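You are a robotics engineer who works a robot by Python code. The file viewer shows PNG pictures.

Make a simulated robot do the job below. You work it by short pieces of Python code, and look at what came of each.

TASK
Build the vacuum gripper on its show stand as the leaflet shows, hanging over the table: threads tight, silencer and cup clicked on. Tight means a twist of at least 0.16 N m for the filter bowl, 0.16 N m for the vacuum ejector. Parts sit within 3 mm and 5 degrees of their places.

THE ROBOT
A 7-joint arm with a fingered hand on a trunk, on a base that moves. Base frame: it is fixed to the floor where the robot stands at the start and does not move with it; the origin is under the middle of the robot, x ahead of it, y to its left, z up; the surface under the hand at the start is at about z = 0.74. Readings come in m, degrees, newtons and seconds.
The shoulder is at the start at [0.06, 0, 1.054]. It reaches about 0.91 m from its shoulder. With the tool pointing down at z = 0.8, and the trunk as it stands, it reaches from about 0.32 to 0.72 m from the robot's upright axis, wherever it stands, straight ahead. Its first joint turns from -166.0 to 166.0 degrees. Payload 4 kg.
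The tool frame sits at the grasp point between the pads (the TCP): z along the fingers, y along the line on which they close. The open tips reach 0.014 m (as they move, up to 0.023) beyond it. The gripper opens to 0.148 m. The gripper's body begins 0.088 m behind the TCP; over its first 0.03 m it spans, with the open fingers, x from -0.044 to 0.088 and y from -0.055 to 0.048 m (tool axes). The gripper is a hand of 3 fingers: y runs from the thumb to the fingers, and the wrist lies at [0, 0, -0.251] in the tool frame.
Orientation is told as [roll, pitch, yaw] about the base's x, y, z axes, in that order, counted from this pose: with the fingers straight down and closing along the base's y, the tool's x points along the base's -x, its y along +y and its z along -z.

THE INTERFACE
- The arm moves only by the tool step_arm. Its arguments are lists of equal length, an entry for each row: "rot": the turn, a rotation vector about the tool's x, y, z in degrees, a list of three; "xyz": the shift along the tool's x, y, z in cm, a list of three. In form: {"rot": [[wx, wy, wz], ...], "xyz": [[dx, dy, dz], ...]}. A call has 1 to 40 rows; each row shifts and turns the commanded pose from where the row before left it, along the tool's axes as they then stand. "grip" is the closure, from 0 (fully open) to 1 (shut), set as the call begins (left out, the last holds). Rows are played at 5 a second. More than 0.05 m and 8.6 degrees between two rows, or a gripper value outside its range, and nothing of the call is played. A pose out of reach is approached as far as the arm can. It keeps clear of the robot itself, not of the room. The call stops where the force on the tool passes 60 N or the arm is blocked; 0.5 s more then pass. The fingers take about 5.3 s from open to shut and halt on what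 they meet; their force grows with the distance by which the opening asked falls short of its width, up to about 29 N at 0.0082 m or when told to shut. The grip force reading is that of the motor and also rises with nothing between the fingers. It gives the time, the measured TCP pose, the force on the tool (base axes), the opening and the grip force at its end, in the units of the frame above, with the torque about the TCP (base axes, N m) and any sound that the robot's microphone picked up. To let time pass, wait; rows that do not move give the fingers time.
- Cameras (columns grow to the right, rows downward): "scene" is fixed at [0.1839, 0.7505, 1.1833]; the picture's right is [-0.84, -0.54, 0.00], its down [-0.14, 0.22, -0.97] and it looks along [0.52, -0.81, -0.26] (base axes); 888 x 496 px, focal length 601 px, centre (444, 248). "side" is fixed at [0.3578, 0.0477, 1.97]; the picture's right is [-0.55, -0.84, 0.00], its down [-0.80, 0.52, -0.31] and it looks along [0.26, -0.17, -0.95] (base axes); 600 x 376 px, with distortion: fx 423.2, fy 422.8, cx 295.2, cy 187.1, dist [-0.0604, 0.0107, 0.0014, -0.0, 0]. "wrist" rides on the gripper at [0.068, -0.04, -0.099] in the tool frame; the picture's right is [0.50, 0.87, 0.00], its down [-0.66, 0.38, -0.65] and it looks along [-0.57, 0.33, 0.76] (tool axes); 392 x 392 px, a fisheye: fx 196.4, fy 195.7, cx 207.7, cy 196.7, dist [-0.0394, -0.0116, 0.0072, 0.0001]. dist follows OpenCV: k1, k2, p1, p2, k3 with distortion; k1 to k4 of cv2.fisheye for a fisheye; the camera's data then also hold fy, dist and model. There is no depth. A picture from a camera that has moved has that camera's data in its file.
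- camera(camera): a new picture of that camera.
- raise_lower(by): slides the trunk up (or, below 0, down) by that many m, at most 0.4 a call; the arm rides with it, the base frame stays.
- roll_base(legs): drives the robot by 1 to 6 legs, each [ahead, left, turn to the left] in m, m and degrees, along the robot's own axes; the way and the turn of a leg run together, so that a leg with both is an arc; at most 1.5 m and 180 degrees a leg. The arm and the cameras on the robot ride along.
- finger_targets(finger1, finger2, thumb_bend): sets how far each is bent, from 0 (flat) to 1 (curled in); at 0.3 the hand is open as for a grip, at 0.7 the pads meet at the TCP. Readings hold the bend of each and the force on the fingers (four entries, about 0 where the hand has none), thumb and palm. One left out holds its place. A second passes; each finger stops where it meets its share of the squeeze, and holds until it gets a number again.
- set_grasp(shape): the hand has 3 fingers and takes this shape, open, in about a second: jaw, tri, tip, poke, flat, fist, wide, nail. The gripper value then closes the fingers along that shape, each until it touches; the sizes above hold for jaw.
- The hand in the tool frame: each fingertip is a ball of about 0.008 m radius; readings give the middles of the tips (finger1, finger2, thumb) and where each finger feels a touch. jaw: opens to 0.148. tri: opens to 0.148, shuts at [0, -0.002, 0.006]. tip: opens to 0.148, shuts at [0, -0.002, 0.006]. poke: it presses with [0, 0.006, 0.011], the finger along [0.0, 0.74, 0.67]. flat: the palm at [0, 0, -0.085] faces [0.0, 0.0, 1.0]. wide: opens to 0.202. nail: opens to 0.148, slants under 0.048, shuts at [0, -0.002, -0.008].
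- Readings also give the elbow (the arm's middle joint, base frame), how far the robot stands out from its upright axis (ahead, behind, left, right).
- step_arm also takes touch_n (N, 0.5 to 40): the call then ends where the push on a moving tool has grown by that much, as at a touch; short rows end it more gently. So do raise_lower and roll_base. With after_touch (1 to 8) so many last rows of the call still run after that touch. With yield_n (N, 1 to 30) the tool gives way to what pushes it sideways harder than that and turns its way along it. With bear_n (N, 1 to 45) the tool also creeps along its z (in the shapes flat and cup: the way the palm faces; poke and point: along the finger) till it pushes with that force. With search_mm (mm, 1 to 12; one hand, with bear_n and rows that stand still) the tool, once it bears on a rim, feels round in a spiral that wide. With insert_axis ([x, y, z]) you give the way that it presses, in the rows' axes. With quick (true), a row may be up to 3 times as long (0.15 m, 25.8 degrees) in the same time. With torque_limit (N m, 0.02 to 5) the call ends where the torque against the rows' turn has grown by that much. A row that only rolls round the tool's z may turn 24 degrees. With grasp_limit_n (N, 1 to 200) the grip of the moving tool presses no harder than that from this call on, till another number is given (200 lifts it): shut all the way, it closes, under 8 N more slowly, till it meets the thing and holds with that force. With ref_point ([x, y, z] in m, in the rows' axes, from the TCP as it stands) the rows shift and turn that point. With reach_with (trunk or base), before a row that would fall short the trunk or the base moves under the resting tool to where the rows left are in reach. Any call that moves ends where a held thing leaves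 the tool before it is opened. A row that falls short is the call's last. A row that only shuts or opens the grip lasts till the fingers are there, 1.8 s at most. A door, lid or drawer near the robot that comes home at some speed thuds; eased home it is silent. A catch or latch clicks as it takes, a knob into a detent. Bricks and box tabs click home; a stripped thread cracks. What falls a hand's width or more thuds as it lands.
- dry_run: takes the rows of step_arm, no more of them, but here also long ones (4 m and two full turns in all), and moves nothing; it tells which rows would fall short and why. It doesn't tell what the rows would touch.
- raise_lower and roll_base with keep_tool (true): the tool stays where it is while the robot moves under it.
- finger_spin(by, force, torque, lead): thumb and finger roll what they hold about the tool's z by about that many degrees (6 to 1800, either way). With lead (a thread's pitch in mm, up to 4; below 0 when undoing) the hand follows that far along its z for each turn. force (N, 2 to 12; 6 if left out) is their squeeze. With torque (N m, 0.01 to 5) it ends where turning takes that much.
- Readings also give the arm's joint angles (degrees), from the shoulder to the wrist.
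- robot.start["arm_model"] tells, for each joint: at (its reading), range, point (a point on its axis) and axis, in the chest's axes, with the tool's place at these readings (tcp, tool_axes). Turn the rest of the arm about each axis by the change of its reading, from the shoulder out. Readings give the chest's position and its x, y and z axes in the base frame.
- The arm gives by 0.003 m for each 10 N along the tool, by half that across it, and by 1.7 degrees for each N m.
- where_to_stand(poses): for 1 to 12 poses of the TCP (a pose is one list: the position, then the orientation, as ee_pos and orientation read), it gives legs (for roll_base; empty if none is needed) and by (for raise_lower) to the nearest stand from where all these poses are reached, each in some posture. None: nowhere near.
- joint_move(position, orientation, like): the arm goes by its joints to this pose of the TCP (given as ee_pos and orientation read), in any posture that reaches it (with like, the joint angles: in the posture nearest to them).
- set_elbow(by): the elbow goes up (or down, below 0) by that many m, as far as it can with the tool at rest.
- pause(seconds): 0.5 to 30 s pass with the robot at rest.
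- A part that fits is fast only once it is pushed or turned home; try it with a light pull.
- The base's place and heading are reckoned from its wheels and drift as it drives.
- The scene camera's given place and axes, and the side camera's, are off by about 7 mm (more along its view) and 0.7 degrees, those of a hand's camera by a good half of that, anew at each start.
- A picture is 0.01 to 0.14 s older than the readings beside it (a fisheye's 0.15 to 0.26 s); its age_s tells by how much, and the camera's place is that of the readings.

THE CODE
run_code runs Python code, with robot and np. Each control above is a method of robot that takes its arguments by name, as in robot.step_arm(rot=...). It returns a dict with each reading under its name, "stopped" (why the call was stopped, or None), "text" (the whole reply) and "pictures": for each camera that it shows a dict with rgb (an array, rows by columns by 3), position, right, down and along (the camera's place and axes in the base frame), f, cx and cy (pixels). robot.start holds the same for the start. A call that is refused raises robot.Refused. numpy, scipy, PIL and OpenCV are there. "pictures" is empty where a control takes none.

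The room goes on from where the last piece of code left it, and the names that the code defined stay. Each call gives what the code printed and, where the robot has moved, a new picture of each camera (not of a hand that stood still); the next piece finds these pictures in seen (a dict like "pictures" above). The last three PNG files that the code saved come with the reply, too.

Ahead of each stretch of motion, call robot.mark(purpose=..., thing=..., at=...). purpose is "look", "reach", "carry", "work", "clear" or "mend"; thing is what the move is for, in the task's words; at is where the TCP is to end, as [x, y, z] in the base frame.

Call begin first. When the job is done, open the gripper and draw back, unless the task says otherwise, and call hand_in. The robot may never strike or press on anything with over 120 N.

Request:
begin()

```text
The code runs in /workdir/runs/start0.
t: 0.0
ee_pos: [0.3937, -0.0336, 1.1965]
orientation: [0.0, 0.0, 0.0]
ft_force: [-0.4, 0.0, -0.1]
ft_torque: [-0.02, -0.01, -0.01]
gripper_width: 0.1479
finger_force: 0.0
shape: jaw
bend: [0.3, 0.3, 0.3]
finger forces: [0.0, 0.0, 0.0, 0.0, 0.0, 0.0]
fingertips: [[0.0713, 0.0422, 0.0064], [-0.0711, 0.0405, 0.0055], [-0.0001, -0.0821, 0.0058]]
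joint angles: [0.9, -3.6, -4.6, 90.0, -0.3, 93.5, -95.5]
elbow: [0.0762, -0.0029, 1.3925]
trunk travel left (down, up): [-0.489, 0.101]
robot x, y, heading: [-0.0011, 0.0005, 0.1]
stands out: [0.477, 0.285, 0.32, 0.261]
chest position: [0.0007, -0.0003, 1.0537]
chest axes: [[1.0, 0.0, 0.0], [0.0, 1.0, -0.0001], [0.0, 0.0001, 1.0]]
at 0 s; pictures: scene, wrist, side
```

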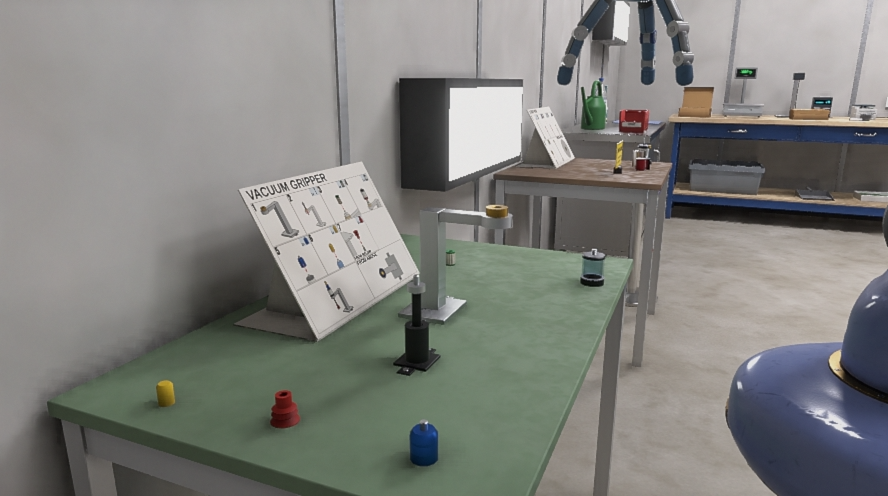

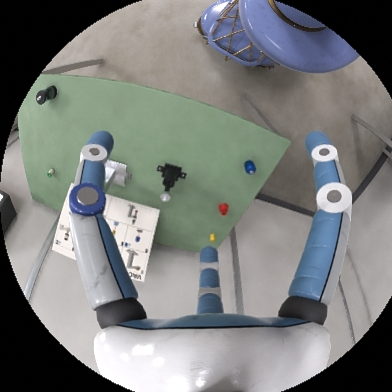

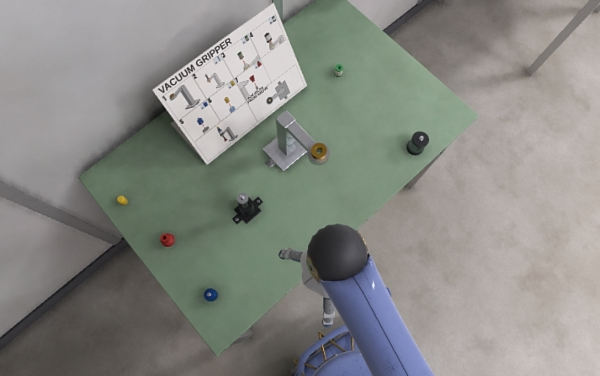

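```python
from PIL import Image
import cv2
P=robot.start['pictures']
for k,v in P.items(): print(k,{a:(b if a!='rgb' else b.shape) for a,b in v.items()})
print(robot.start['arm_model'])
def crop(p,box,s,name):
    a=p['rgb'] if isinstance(p,dict) else p
    im=Image.fromarray(a.astype(np.uint8)).crop(box)
    im=im.resize((int(im.width*s),int(im.height*s)),Image.LANCZOS); im.save(name)
crop(P['scene'],(225,150,435,350),6,'a.png')
crop(P['side'],(140,0,320,170),7,'b.png')
crop(P['wrist'],(40,150,200,300),7,'c.png')
```

```text
scene {'position': array([0.1839, 0.7505, 1.1833]), 'right': array([-0.8403, -0.542 ,  0.    ]), 'down': array([-0.1401,  0.2172, -0.966 ]), 'along': array([ 0.5236, -0.8118, -0.2585]), 'f': 601.1, 'cx': 444.0, 'cy': 248.0, 'age_s': 0.053, 'rgb': (496, 888, 3)}
wrist {'position': array([ 0.3257, -0.0746,  1.2971]), 'right': array([-5.006e-01,  8.656e-01, -7.000e-04]), 'down': array([0.6541, 0.3789, 0.6547]), 'along': array([ 0.567 ,  0.3273, -0.7559]), 'f': 196.4, 'cx': 207.7, 'cy': 196.7, 'fy': 195.7, 'dist': array([-0.0394, -0.0116,  0.0072,  0.0001]), 'model': 'fisheye', 'age_s': 0.2, 'rgb': (392, 392, 3)}
side {'position': array([0.3578, 0.0477, 1.97  ]), 'right': array([-0.5455, -0.8381,  0.    ]), 'down': array([-0.7974,  0.5189, -0.308 ]), 'along': array([ 0.2582, -0.168 , -0.9514]), 'f': 423.2, 'cx': 295.2, 'cy': 187.1, 'fy': 422.8, 'dist': array([-0.0604,  0.0107,  0.0014, -0.    ,  0.    ]), 'model': 'radial', 'age_s': 0.054, 'rgb': (376, 600, 3)}
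{'at': [0.91, -3.56, -4.56, 90.01, -0.29, 93.54, -95.51], 'range': [[-164.0, 164.0], [-84.0, 118.0], [-147.0, 147.0], [2.0, 147.0], [-164.0, 164.0], [-115.0, 115.0], [-172.0, 172.0]], 'point': [[0.06, -0.0001, -0.1617], [0.06, -0.0001, 0.0002], [0.0537, 0.0, 0.101], [0.0754, -0.0032, 0.3384], [0.1759, -0.0131, 0.3812], [0.3944, -0.0341, 0.3948], [0.3944, -0.0341, 0.3248]], 'axis': [[0.0, 0.0001, -1.0], [0.0159, 0.9999, 0.0001], [-0.0621, 0.0009, 0.9981], [0.0953, 0.9954, 0.005], [0.9935, -0.0954, 0.0618], [0.0956, 0.9954, 0.0], [0.0001, 0.0, -1.0]], 'slides': [False, False, False, False, False, False, False], 'tcp': [0.3944, -0.0341, 0.1442], 'tool_axes': [[-1.0, -0.0004, -0.0001], [-0.0004, 1.0, 0.0], [0.0001, 0.0, -1.0]]}
at 0 s; pictures: a.png, b.png, c.png
```

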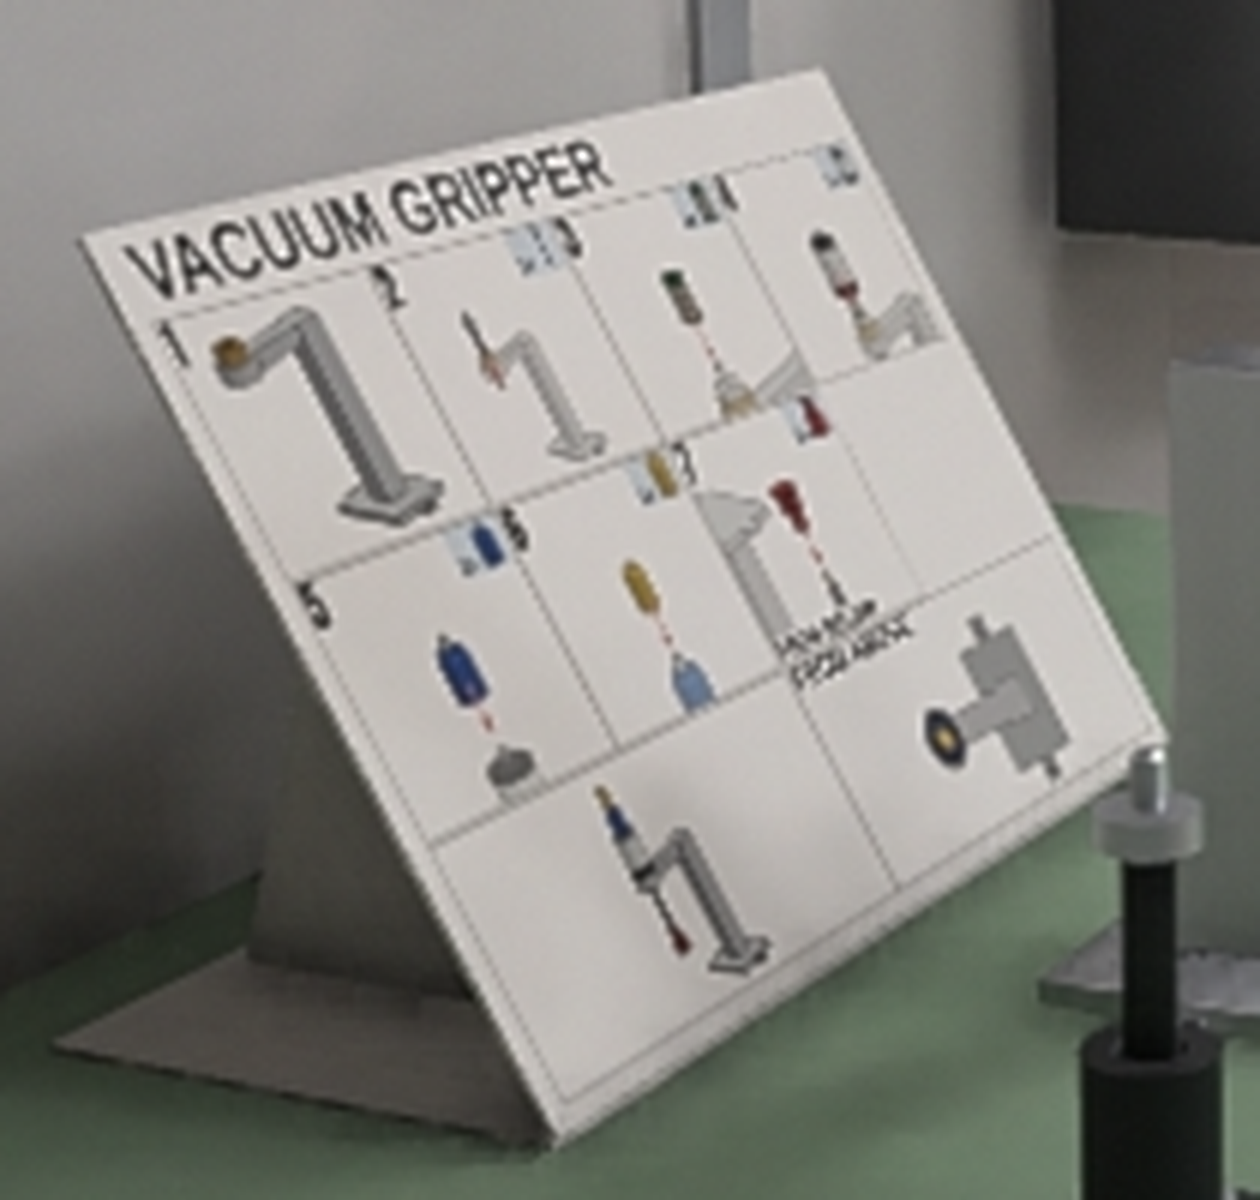

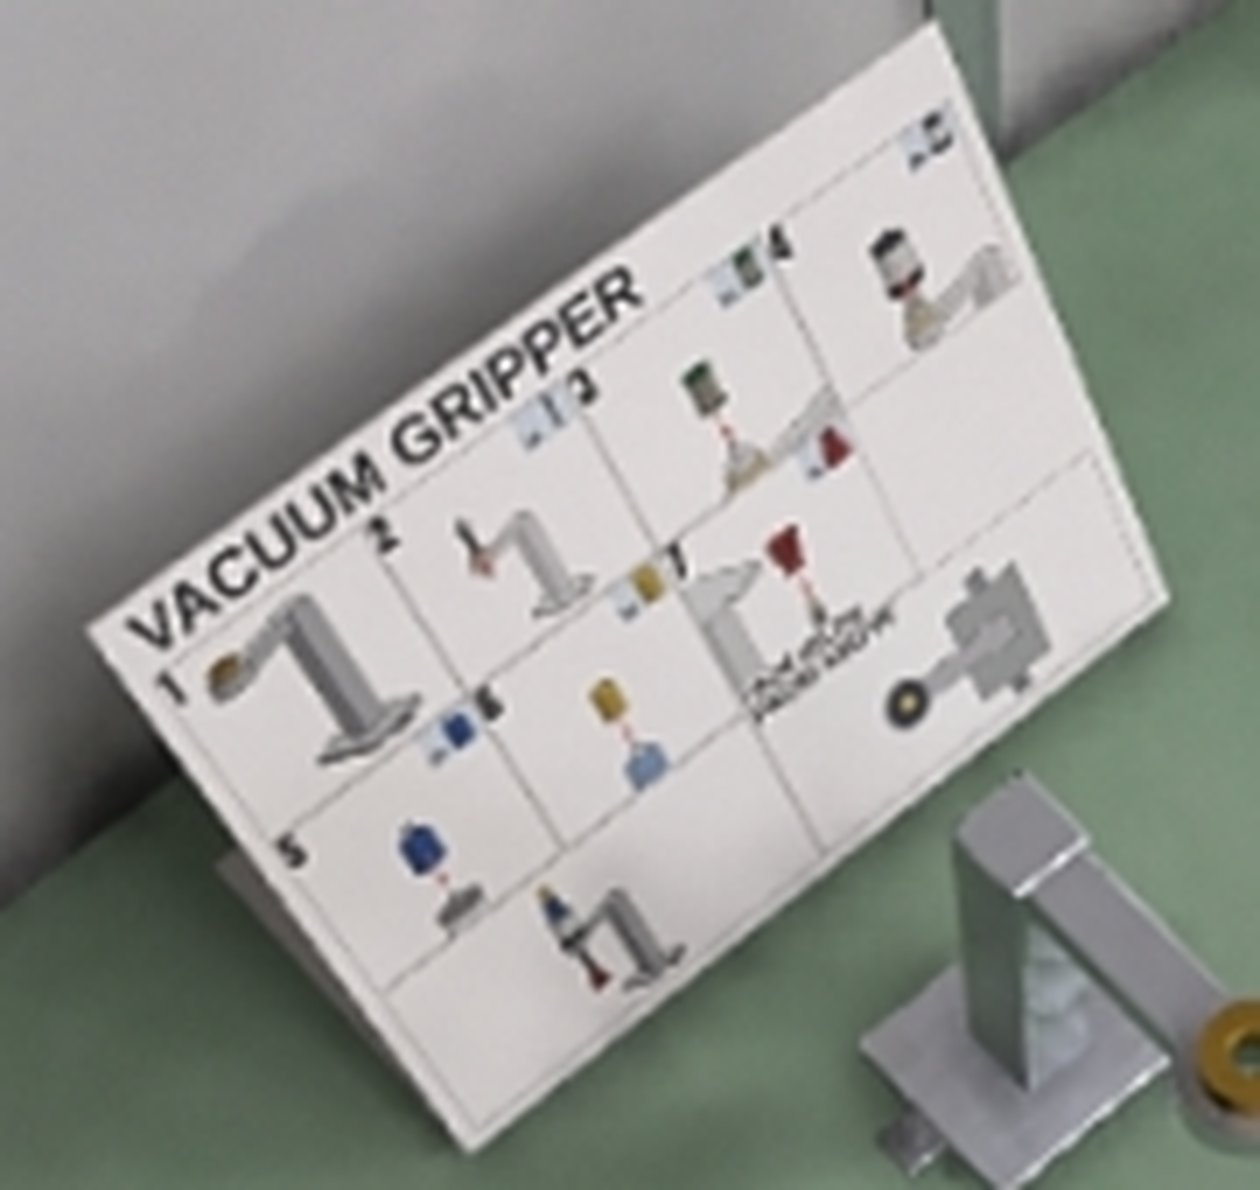

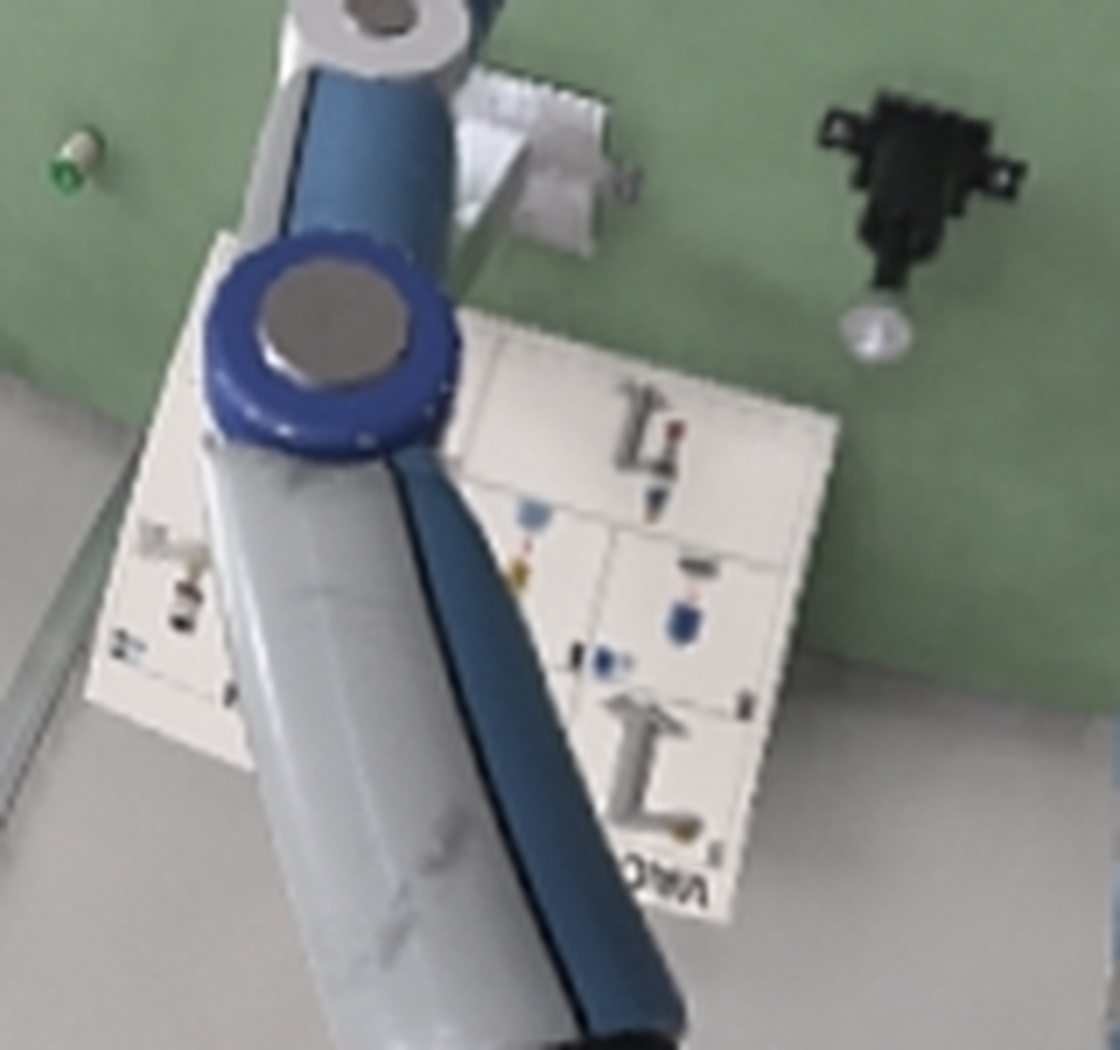

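```python
def avg(cam,n=8):
    ps=[robot.camera(camera=cam) for i in range(n)]
    p=dict(ps[-1]['pictures'][cam])
    p['rgb']=np.mean([q['pictures'][cam]['rgb'].astype(float) for q in ps],0)
    return p
S0=avg('scene',12); D0=avg('side',12); W0=avg('wrist',12)
r=robot.camera(camera='scene'); print(r['text'])
def rect(p,pts,name,W=1400,H=1050):
    M=cv2.getPerspectiveTransform(np.float32(pts),np.float32([[0,0],[W,0],[W,H],[0,H]]))
    o=cv2.warpPerspective(p['rgb'].astype(np.float32),M,(W,H),flags=cv2.INTER_LANCZOS4)
    Image.fromarray(np.clip(o,0,255).astype(np.uint8)).save(name)
rect(S0,[(225+80/6-.5,150+235/6-.5),(225+820/6-.5,150+67/6-.5),(225+1175/6-.5,150+750/6-.5),(225+555/6-.5,150+1145/6-.5)],'a.png')
crop(S0,(380,190,540,390),6,'b.png')
crop(S0,(140,360,460,480),4.5,'c.png')
```

```text
taken
at 0 s; pictures: a.png, b.png, c.png
```

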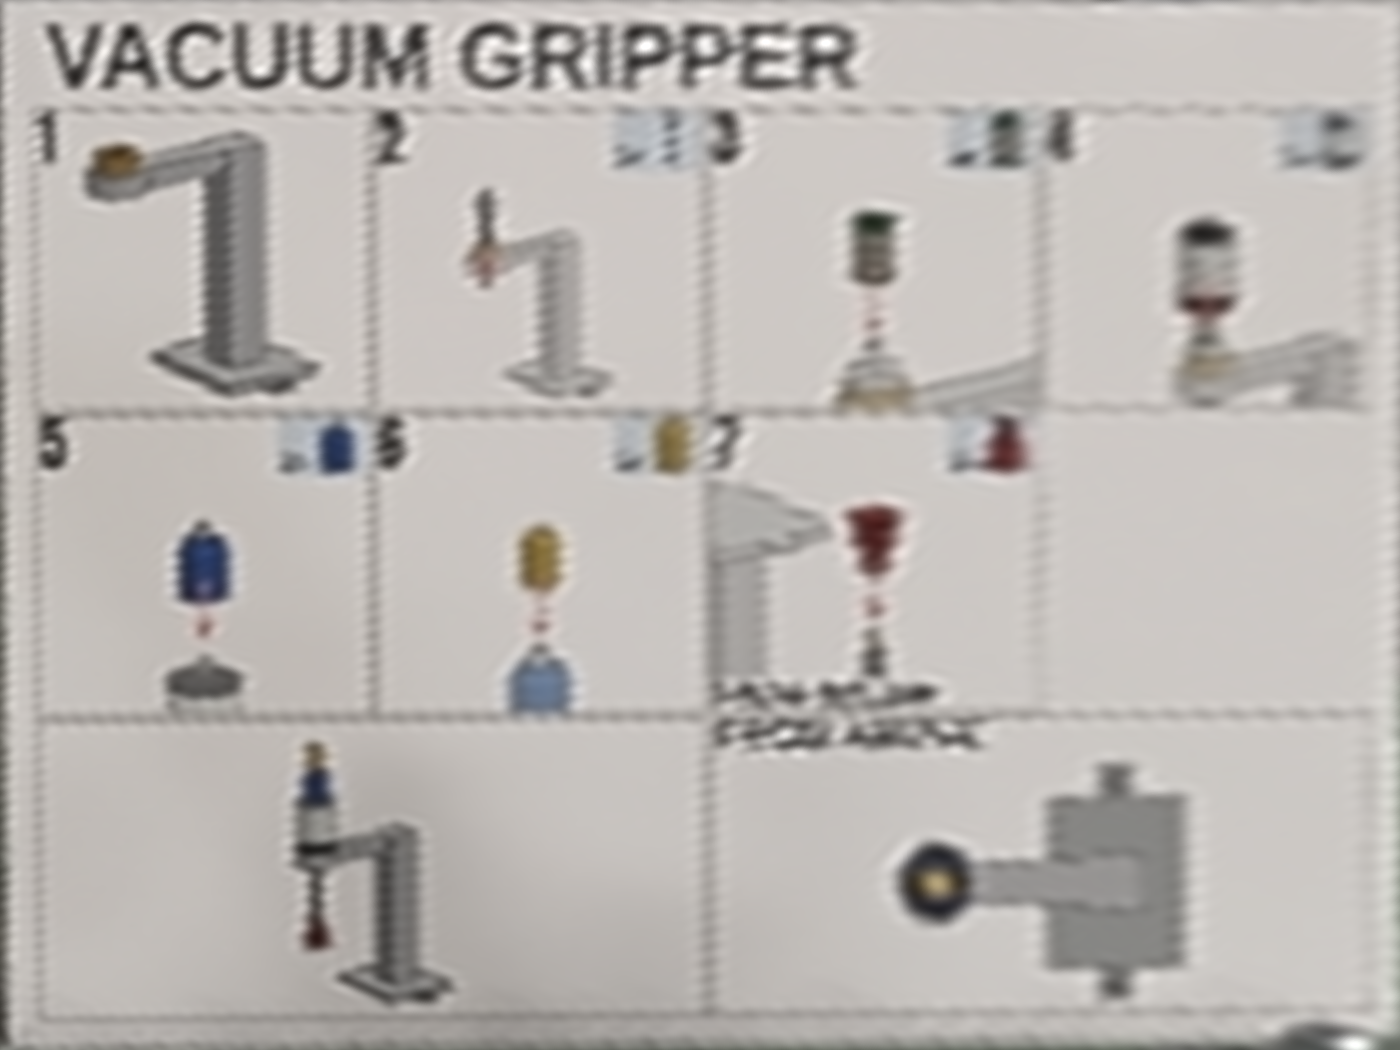

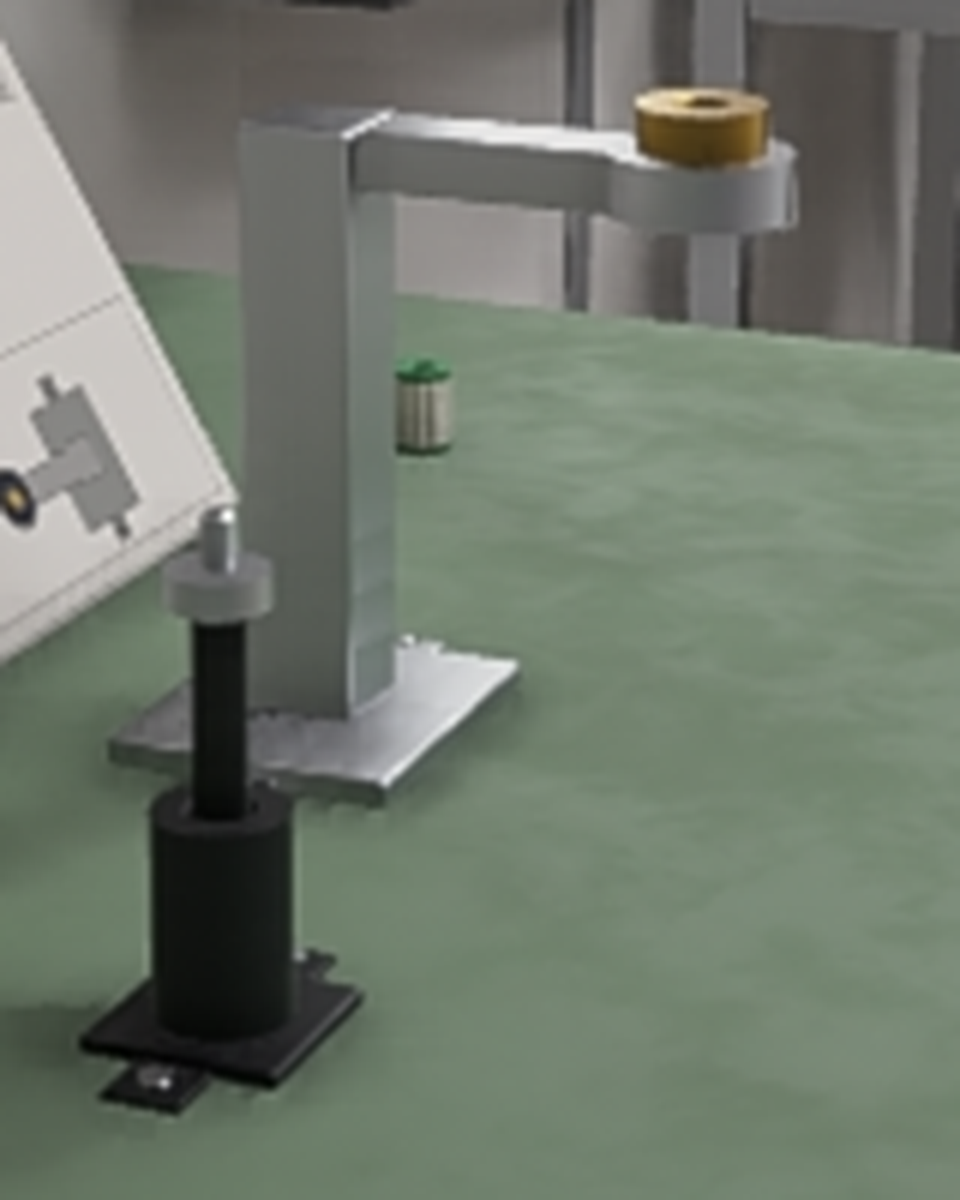

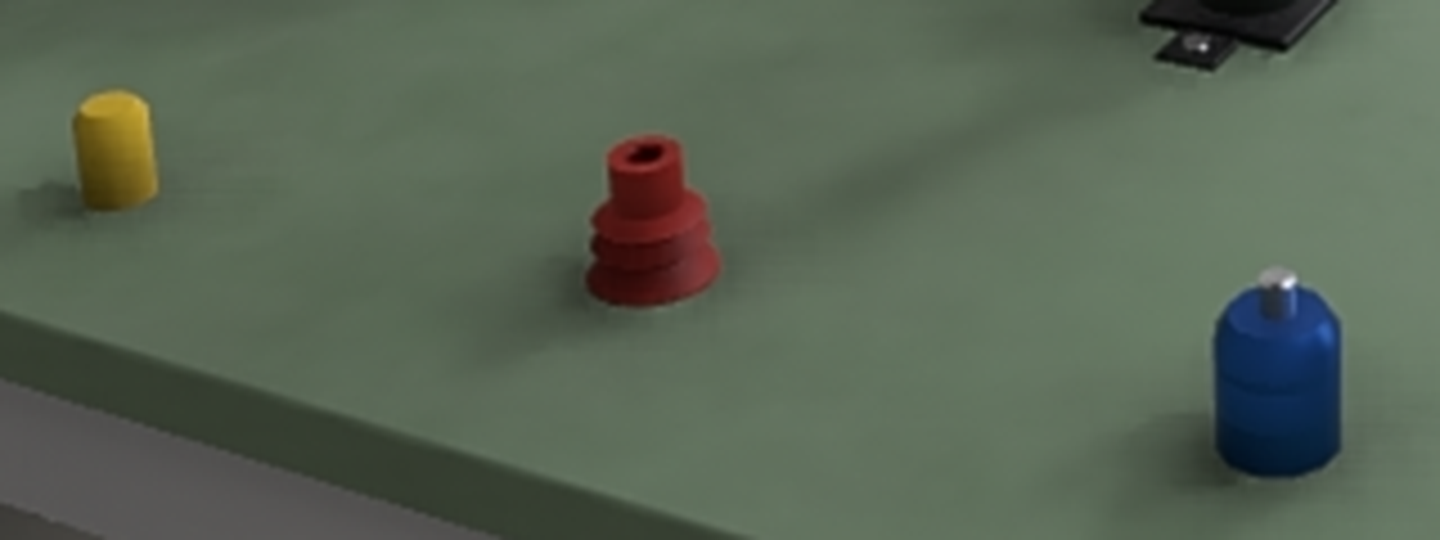

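```python
from scipy.spatial.transform import Rotation as Rot
from scipy.optimize import least_squares
from PIL import ImageDraw
def Rcam(p): return np.array([p['right'],p['down'],p['along']],float)
def proj(p,X):
    X=np.atleast_2d(np.array(X,float)); c=(X-p['position'])@Rcam(p).T
    fy=p.get('fy',p['f']); m=p.get('model')
    if m=='fisheye':
        r=np.hypot(c[:,0],c[:,1]); th=np.arctan2(r,c[:,2]); k=p['dist']
        td=th*(1+k[0]*th**2+k[1]*th**4+k[2]*th**6+k[3]*th**8)
        x=c[:,0]/r*td;y=c[:,1]/r*td
    else:
        x=c[:,0]/c[:,2];y=c[:,1]/c[:,2]
        if m=='radial':
            k1,k2,p1,p2,k3=p['dist'];r2=x*x+y*y;g=1+k1*r2+k2*r2**2+k3*r2**3
            x,y=x*g+2*p1*x*y+p2*(r2+2*x*x),y*g+p1*(r2+2*y*y)+2*p2*x*y
    return np.c_[p['f']*x+p['cx'],fy*y+p['cy']]
def ray(p,uv):
    K=np.array([[p['f'],0,p['cx']],[0,p.get('fy',p['f']),p['cy']],[0,0,1]])
    m=p.get('model');u=np.array(uv,float).reshape(1,1,2)
    if m=='fisheye':
        x=(uv[0]-p['cx'])/p['f'];y=(uv[1]-p['cy'])/p['fy'];td=np.hypot(x,y);th=td;k=p['dist']
        for i in range(30): th=td/(1+k[0]*th**2+k[1]*th**4+k[2]*th**6+k[3]*th**8)
        c=np.array([x/td*np.sin(th),y/td*np.sin(th),np.cos(th)])
    else:
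        q=cv2.undistortPoints(u,K,np.array(p.get('dist',np.zeros(5)),float)).ravel(); c=np.r_[q,1]
    d=c@Rcam(p); return d/np.linalg.norm(d)
def onz(p,uv,z):
    d=ray(p,uv); return p['position']+d*(z-p['position'][2])/d[2]
def tri(obs):
    A=np.zeros((3,3));b=np.zeros(3)
    for p,uv in obs:
        d=ray(p,uv);M=np.eye(3)-np.outer(d,d);A+=M;b+=M@p['position']
    X=np.linalg.solve(A,b)
    return X,[np.round(proj(p,X)[0]-uv,1) for p,uv in obs]
def zoom(p,c,h,s=None,size=480,pts=None,gamma=1.0,step=None):
    a=p['rgb'] if isinstance(p,dict) else p
    a=255*(np.clip(a,0,255)/255.)**gamma
    x0=int(round(c[0]-h));y0=int(round(c[1]-h));s=size/(2*h)
    im=Image.fromarray(a.astype(np.uint8)).crop((x0,y0,x0+2*h,y0+2*h)).resize((size,size),Image.BICUBIC)
    d=ImageDraw.Draw(im)
    st=step or (5 if h<=25 else 10 if h<=70 else 20)
    for v in range(x0,x0+2*h+1):
        if v%st==0: d.line([((v-x0)*s,0),((v-x0)*s,6)],fill=(255,255,0)); d.text(((v-x0)*s-8,7),str(v),fill=(255,255,0))
    for v in range(y0,y0+2*h+1):
        if v%st==0: d.line([(0,(v-y0)*s),(6,(v-y0)*s)],fill=(255,255,0)); d.text((8,(v-y0)*s-5),str(v),fill=(255,255,0))
    if pts is not None:
        for u,v in pts:
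            x=(u-x0)*s;y=(v-y0)*s; d.ellipse([x-.8,y-.8,x+.8,y+.8],fill=(255,0,255))
    return im
def sheet(ims,name,cols=3):
    w,h=ims[0].size;rows=(len(ims)+cols-1)//cols
    o=Image.new('RGB',(w*min(cols,len(ims)),h*rows))
    for i,im in enumerate(ims): o.paste(im,((i%cols)*w,(i//cols)*h))
    o.save(name)
sheet([zoom(S0,(593,268),24),zoom(S0,(451,258),15),zoom(S0,(497,215),20),zoom(S0,(416,285),20),zoom(S0,(424,443),30),zoom(S0,(285,409),24),zoom(S0,(165,393),20),zoom(S0,(416,345),40,gamma=.6),zoom(S0,(432,305),40)],'a.png')
sheet([zoom(D0,(418,143),20,gamma=.7),zoom(D0,(339,71),15),zoom(D0,(318,152),15),zoom(D0,(246,207),20,gamma=.7),zoom(D0,(211,295),15),zoom(D0,(167,240),15),zoom(D0,(122,200),15),zoom(D0,(286,140),40)],'b.png')
sheet([zoom(W0,(46,96),15,gamma=.7),zoom(W0,(51,172),15),zoom(W0,(170,183),24),zoom(W0,(250,167),15),zoom(W0,(224,209),15),zoom(W0,(212,237),15)],'c.png')
```

```text
at 0 s; pictures: a.png, b.png, c.png
```

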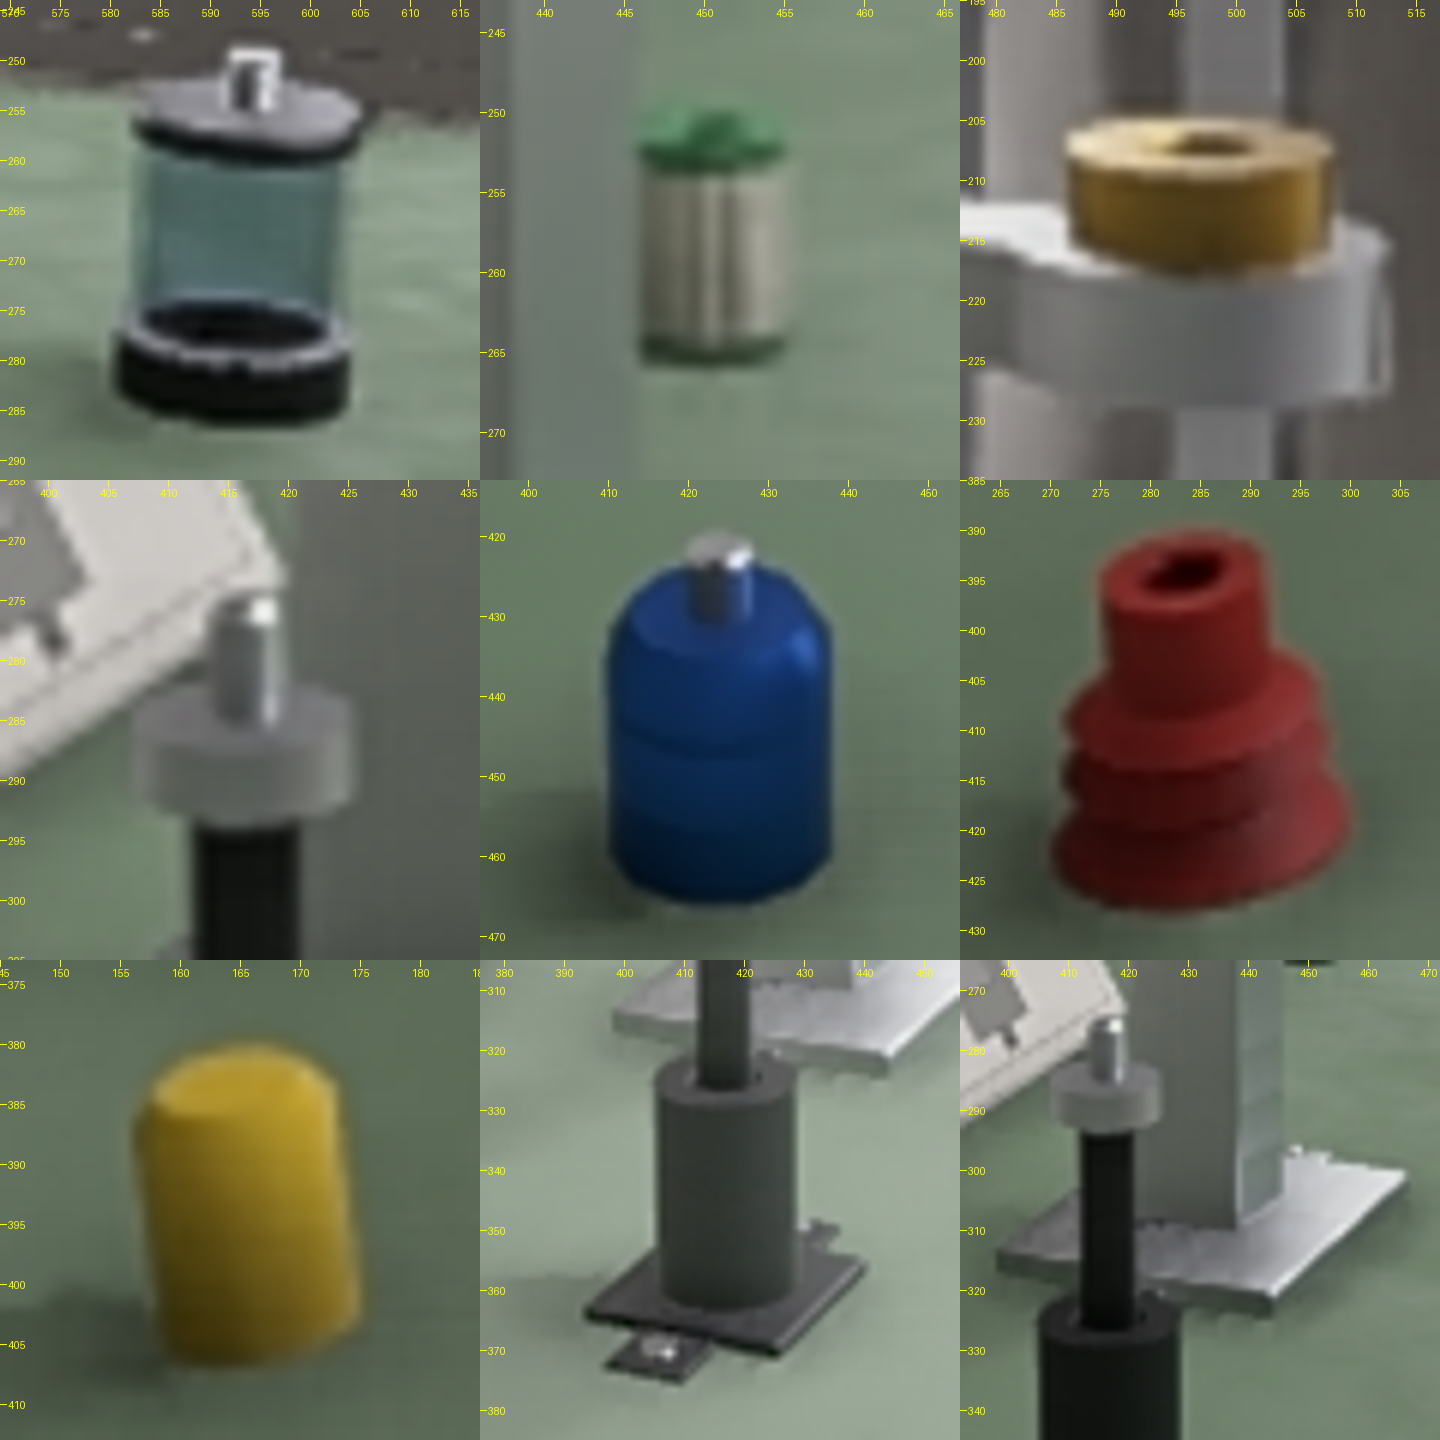

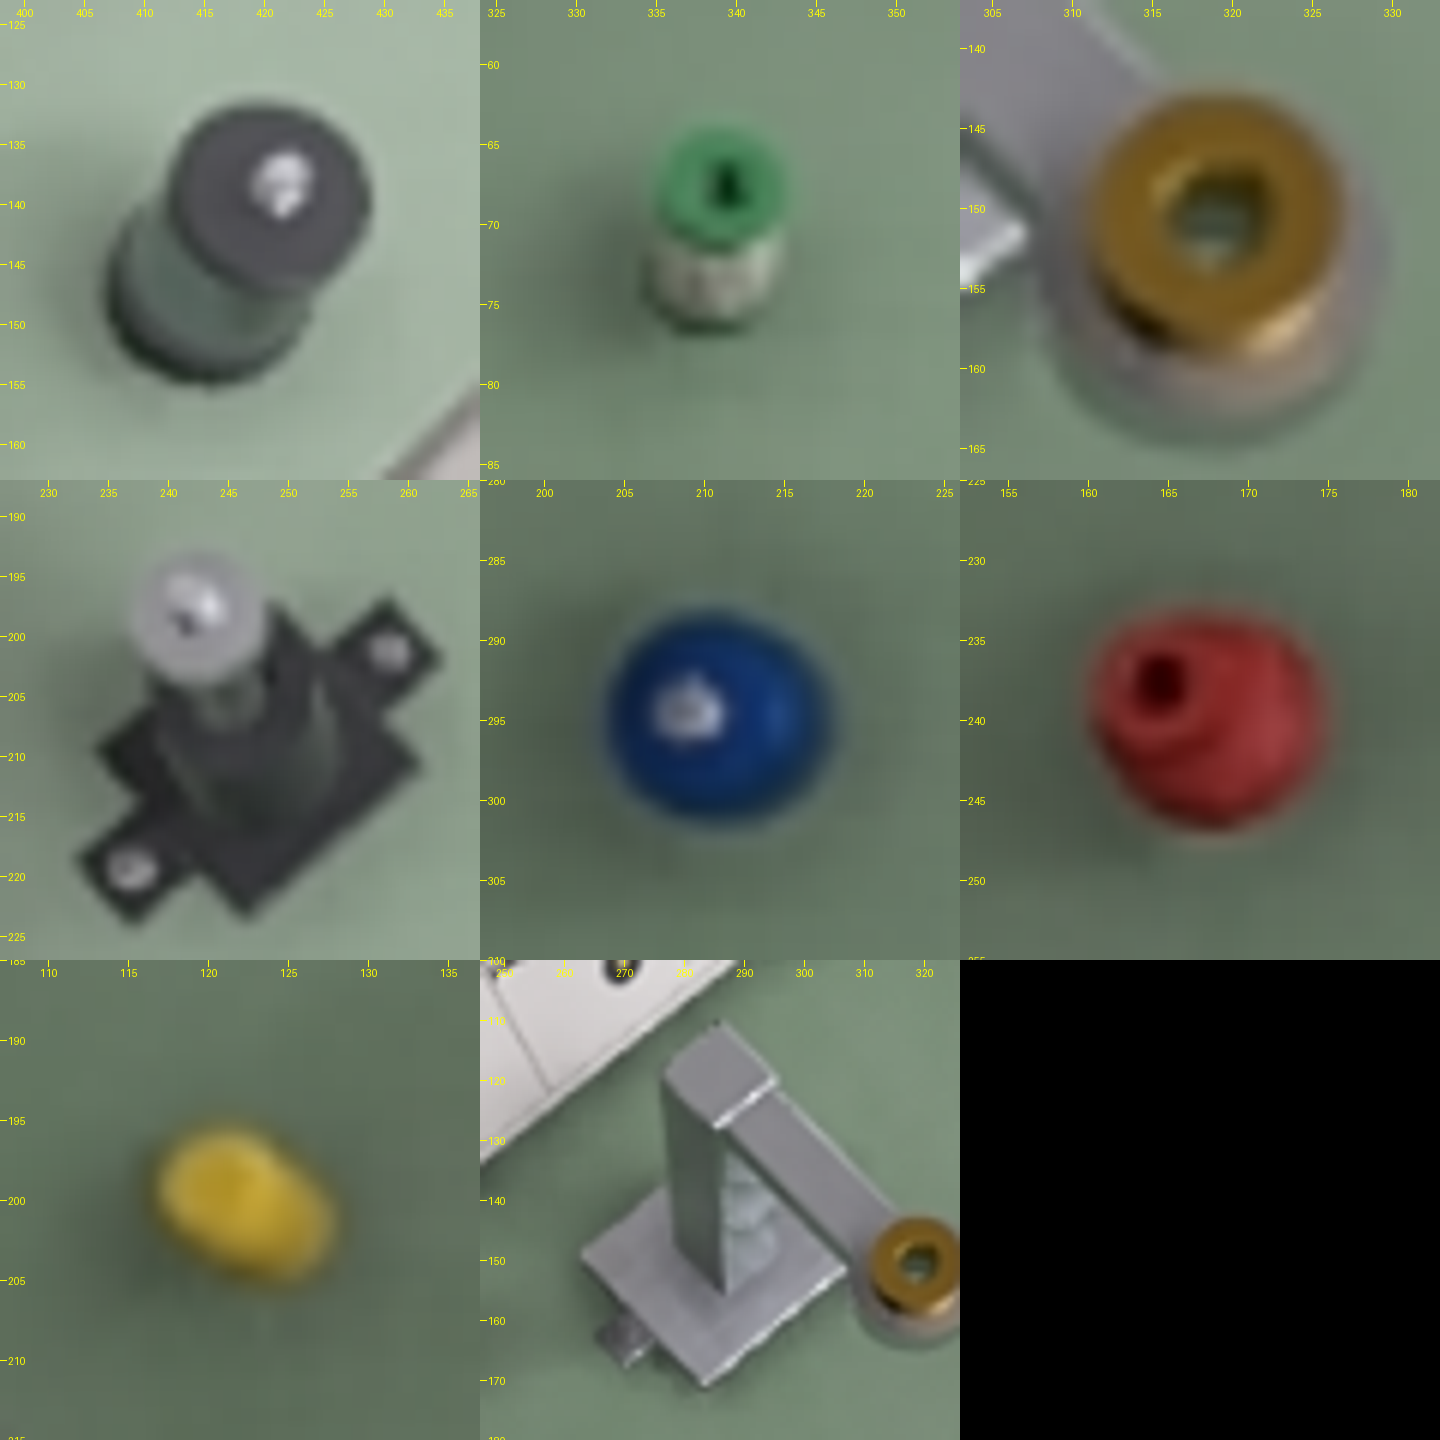

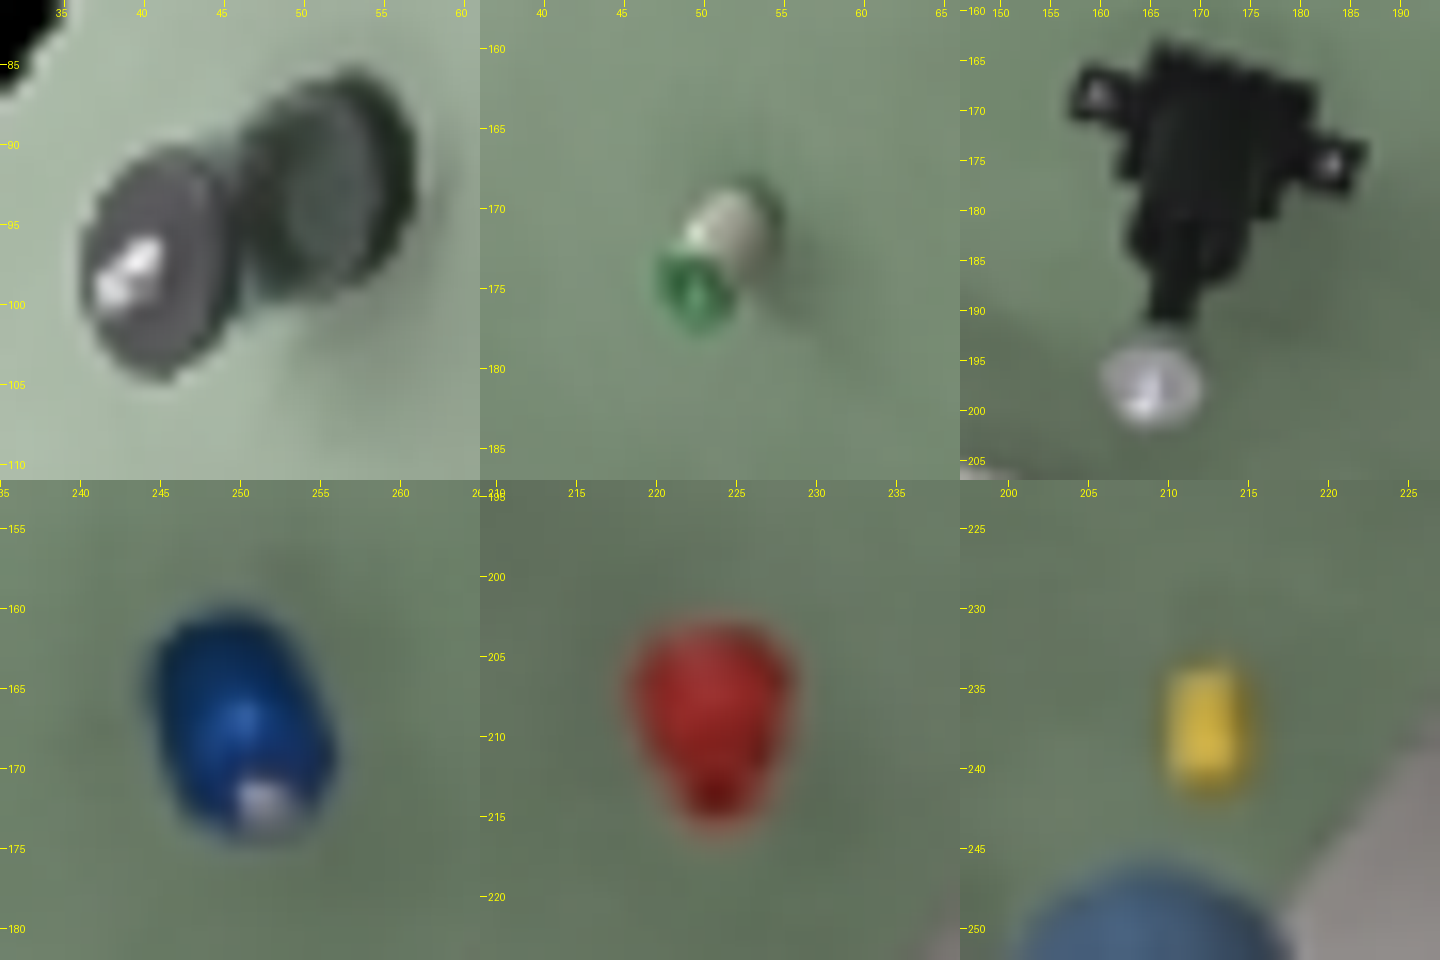

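```python
F={ 'bowl_stub':[(594.3,249.3),(421.8,137.7),(38,99)],
'bowl_lid':[(593.8,255.0),(420.5,139.5),(40.7,97.5)],
'bowl_base':[(592.2,282.5),(415.3,146.8),None],
'filt_cap':[(450.5,251.3),(339.1,67.5),(49.5,175.3)],
'bush':[(496.9,207.0),(319.2,150.3),None],
'head':[(416.3,284.7),(242.5,198.2),(165,197.7)],
'stem_stub':[(416.2,275.5),(242.0,196.9),(164.3,199.7)],
'ej_stub':[(424.0,421.7),(208.7,294.3),(251.7,172.6)],
'cup_top':[(283.3,394.0),(164.5,237.7),(223.7,213.5)],
'sil_top':[(164.3,383.2),(120.8,199.0),(212.5,239.8)],
'hs1':[(406,369.2),(237.0,219.5),(183.2,175.3)],
'hs2':[(431.5,349),(258.5,201.3),(159.7,168.4)],
'hc1':[(393.5,363.3),(233.8,209.3),(177.7,181)],
'hc2':[(425.5,369),(246.5,223.5),(182,167.5)],
'hc3':[(440.3,355.5),(261.2,210.8),(165.5,163.2)],
'sc1':[(398.3,313),(262.8,148.7),(40+592/7,150+252/7)],
'sc2':[(443.8,320.7),(283.5,170.7),(40+607/7,150+104/7)],
'sc3':[(466.5,300.5),(307.2,151.3),None],
'l1':[(225+80/6,150+235/6),(140+86/7,628/7),(40+727/7,150+923/7)],
'l2':[(225+820/6,150+67/6),(140+936/7,18/7),(40+85/7,150+697/7)],
'l4':[(225+555/6,150+1145/6),(140+470/7,1155/7),(40+840/7,150+418/7)],
}
for k,v in F.items():
    X,e=tri([(p,np.array(u)) for p,u in zip((S0,D0,W0),v) if u is not None]); print(k,X.round(4),e)
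R0=np.diag([-1.,1,-1])
def Rof(o): return Rot.from_euler('xyz',o,degrees=True).as_matrix()@R0
def oof(R): return Rot.from_matrix(R@R0.T).as_euler('xyz',degrees=True)
st=robot.start
print([k for k in st])
tips=np.array(st['fingertips'])@Rof(st['orientation']).T+st['ee_pos']
def ball(p,X,r):
    d=X-p['position'];d/=np.linalg.norm(d);a=np.cross(d,[.1,.2,1]);a/=np.linalg.norm(a);b=np.cross(d,a)
    t=np.linspace(0,2*np.pi,40); return proj(p,X+r*(np.outer(np.cos(t),a)+np.outer(np.sin(t),b)))
sheet([zoom(p,proj(p,t)[0],22,pts=ball(p,t,.008)) for p in (S0,W0,D0) for t in tips],'a.png')
```

```text
bowl_stub [ 0.6012 -0.549   0.8229] [array([5.3, 2. ]), array([-3.4, -0.9]), array([-1.6,  1.2])]
bowl_lid [ 0.6011 -0.549   0.8092] [array([5.4, 2.1]), array([-3.4, -0.8]), array([-1.7,  1.4])]
bowl_base [ 0.6056 -0.5573  0.7439] [array([4.4, 0.5]), array([-2.6, -1.9])]
filt_cap [ 0.959  -0.5018  0.7748] [array([4.3, 2.2]), array([-3.6, -0.6]), array([-1.2,  0.7])]
bush [ 0.689  -0.2317  0.9663] [array([5.1, 1. ]), array([-3.2, -2. ])]
head [ 0.7118 -0.0011  0.8742] [array([5.2, 1.5]), array([-3.6, -0. ]), array([-1.6,  0.2])]
stem_stub [ 0.7107 -0.0015  0.888 ] [array([5.9, 2.5]), array([-3.4,  0. ]), array([-1.7,  1.1])]
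ej_stub [0.5525 0.2115 0.7887] [array([5.6, 0.6]), array([-2.8,  0.5]), array([-1.5,  0.1])]
cup_top [0.7623 0.243  0.7769] [array([6. , 1.6]), array([-3.2,  0.4]), array([-1.1,  0.3])]
sil_top [0.9425 0.3022 0.7662] [array([6.8, 2.6]), array([-3.4,  0.4]), array([-0.9,  0.5])]
hs1 [0.7041 0.0397 0.7438] [array([5.6, 2. ]), array([-3. ,  0.3]), array([-1.6,  0.8])]
hs2 [ 0.7154 -0.0447  0.7448] [array([3.4, 1.2]), array([-2.4,  0.5]), array([-1.5,  0.4])]
hc1 [0.7359 0.0324 0.7432] [array([5. , 1.7]), array([-3.1,  0.6]), array([-1.8,  0.6])]
hc2 [0.678  0.0221 0.7436] [array([5.8, 2.1]), array([-3. ,  0.4]), array([-1.8,  0.9])]
hc3 [ 0.6881 -0.0349  0.7429] [array([4.9, 1.5]), array([-3. ,  0.2]), array([-1.7,  0.5])]
sc1 [ 0.8561 -0.1422  0.7476] [array([4.7, 2.2]), array([-3.6,  0.3]), array([-1.8,  0.6])]
sc2 [ 0.7591 -0.1587  0.7468] [array([5.1, 2.2]), array([-3.2,  0. ]), array([-1.7,  0.9])]
sc3 [ 0.771  -0.2583  0.758 ] [array([3.4, 0.7]), array([-2. , -1.2])]
l1 [1.0566 0.0546 1.0038] [array([5.3, 2.6]), array([-4.5,  0. ]), array([-1.1,  0.2])]
l2 [ 1.124  -0.3632  1.0058] [array([4.7, 2.6]), array([-4.5, -1.1]), array([-0.8,  0.4])]
l4 [0.9076 0.0299 0.7401] [array([5.3, 2.1]), array([-3.4,  0.1]), array([-1.2,  0.5])]
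['stopped', 'text', 't', 'ee_pos', 'orientation', 'ft_force', 'ft_torque', 'gripper_width', 'finger_force', 'shape', 'bend', 'finger forces', 'fingertips', 'joint angles', 'elbow', 'trunk travel left (down, up)', 'robot x, y, heading', 'stands out', 'chest position', 'chest axes', 'pictures', 'arm_model']
at 0 s; pictures: a.png
```

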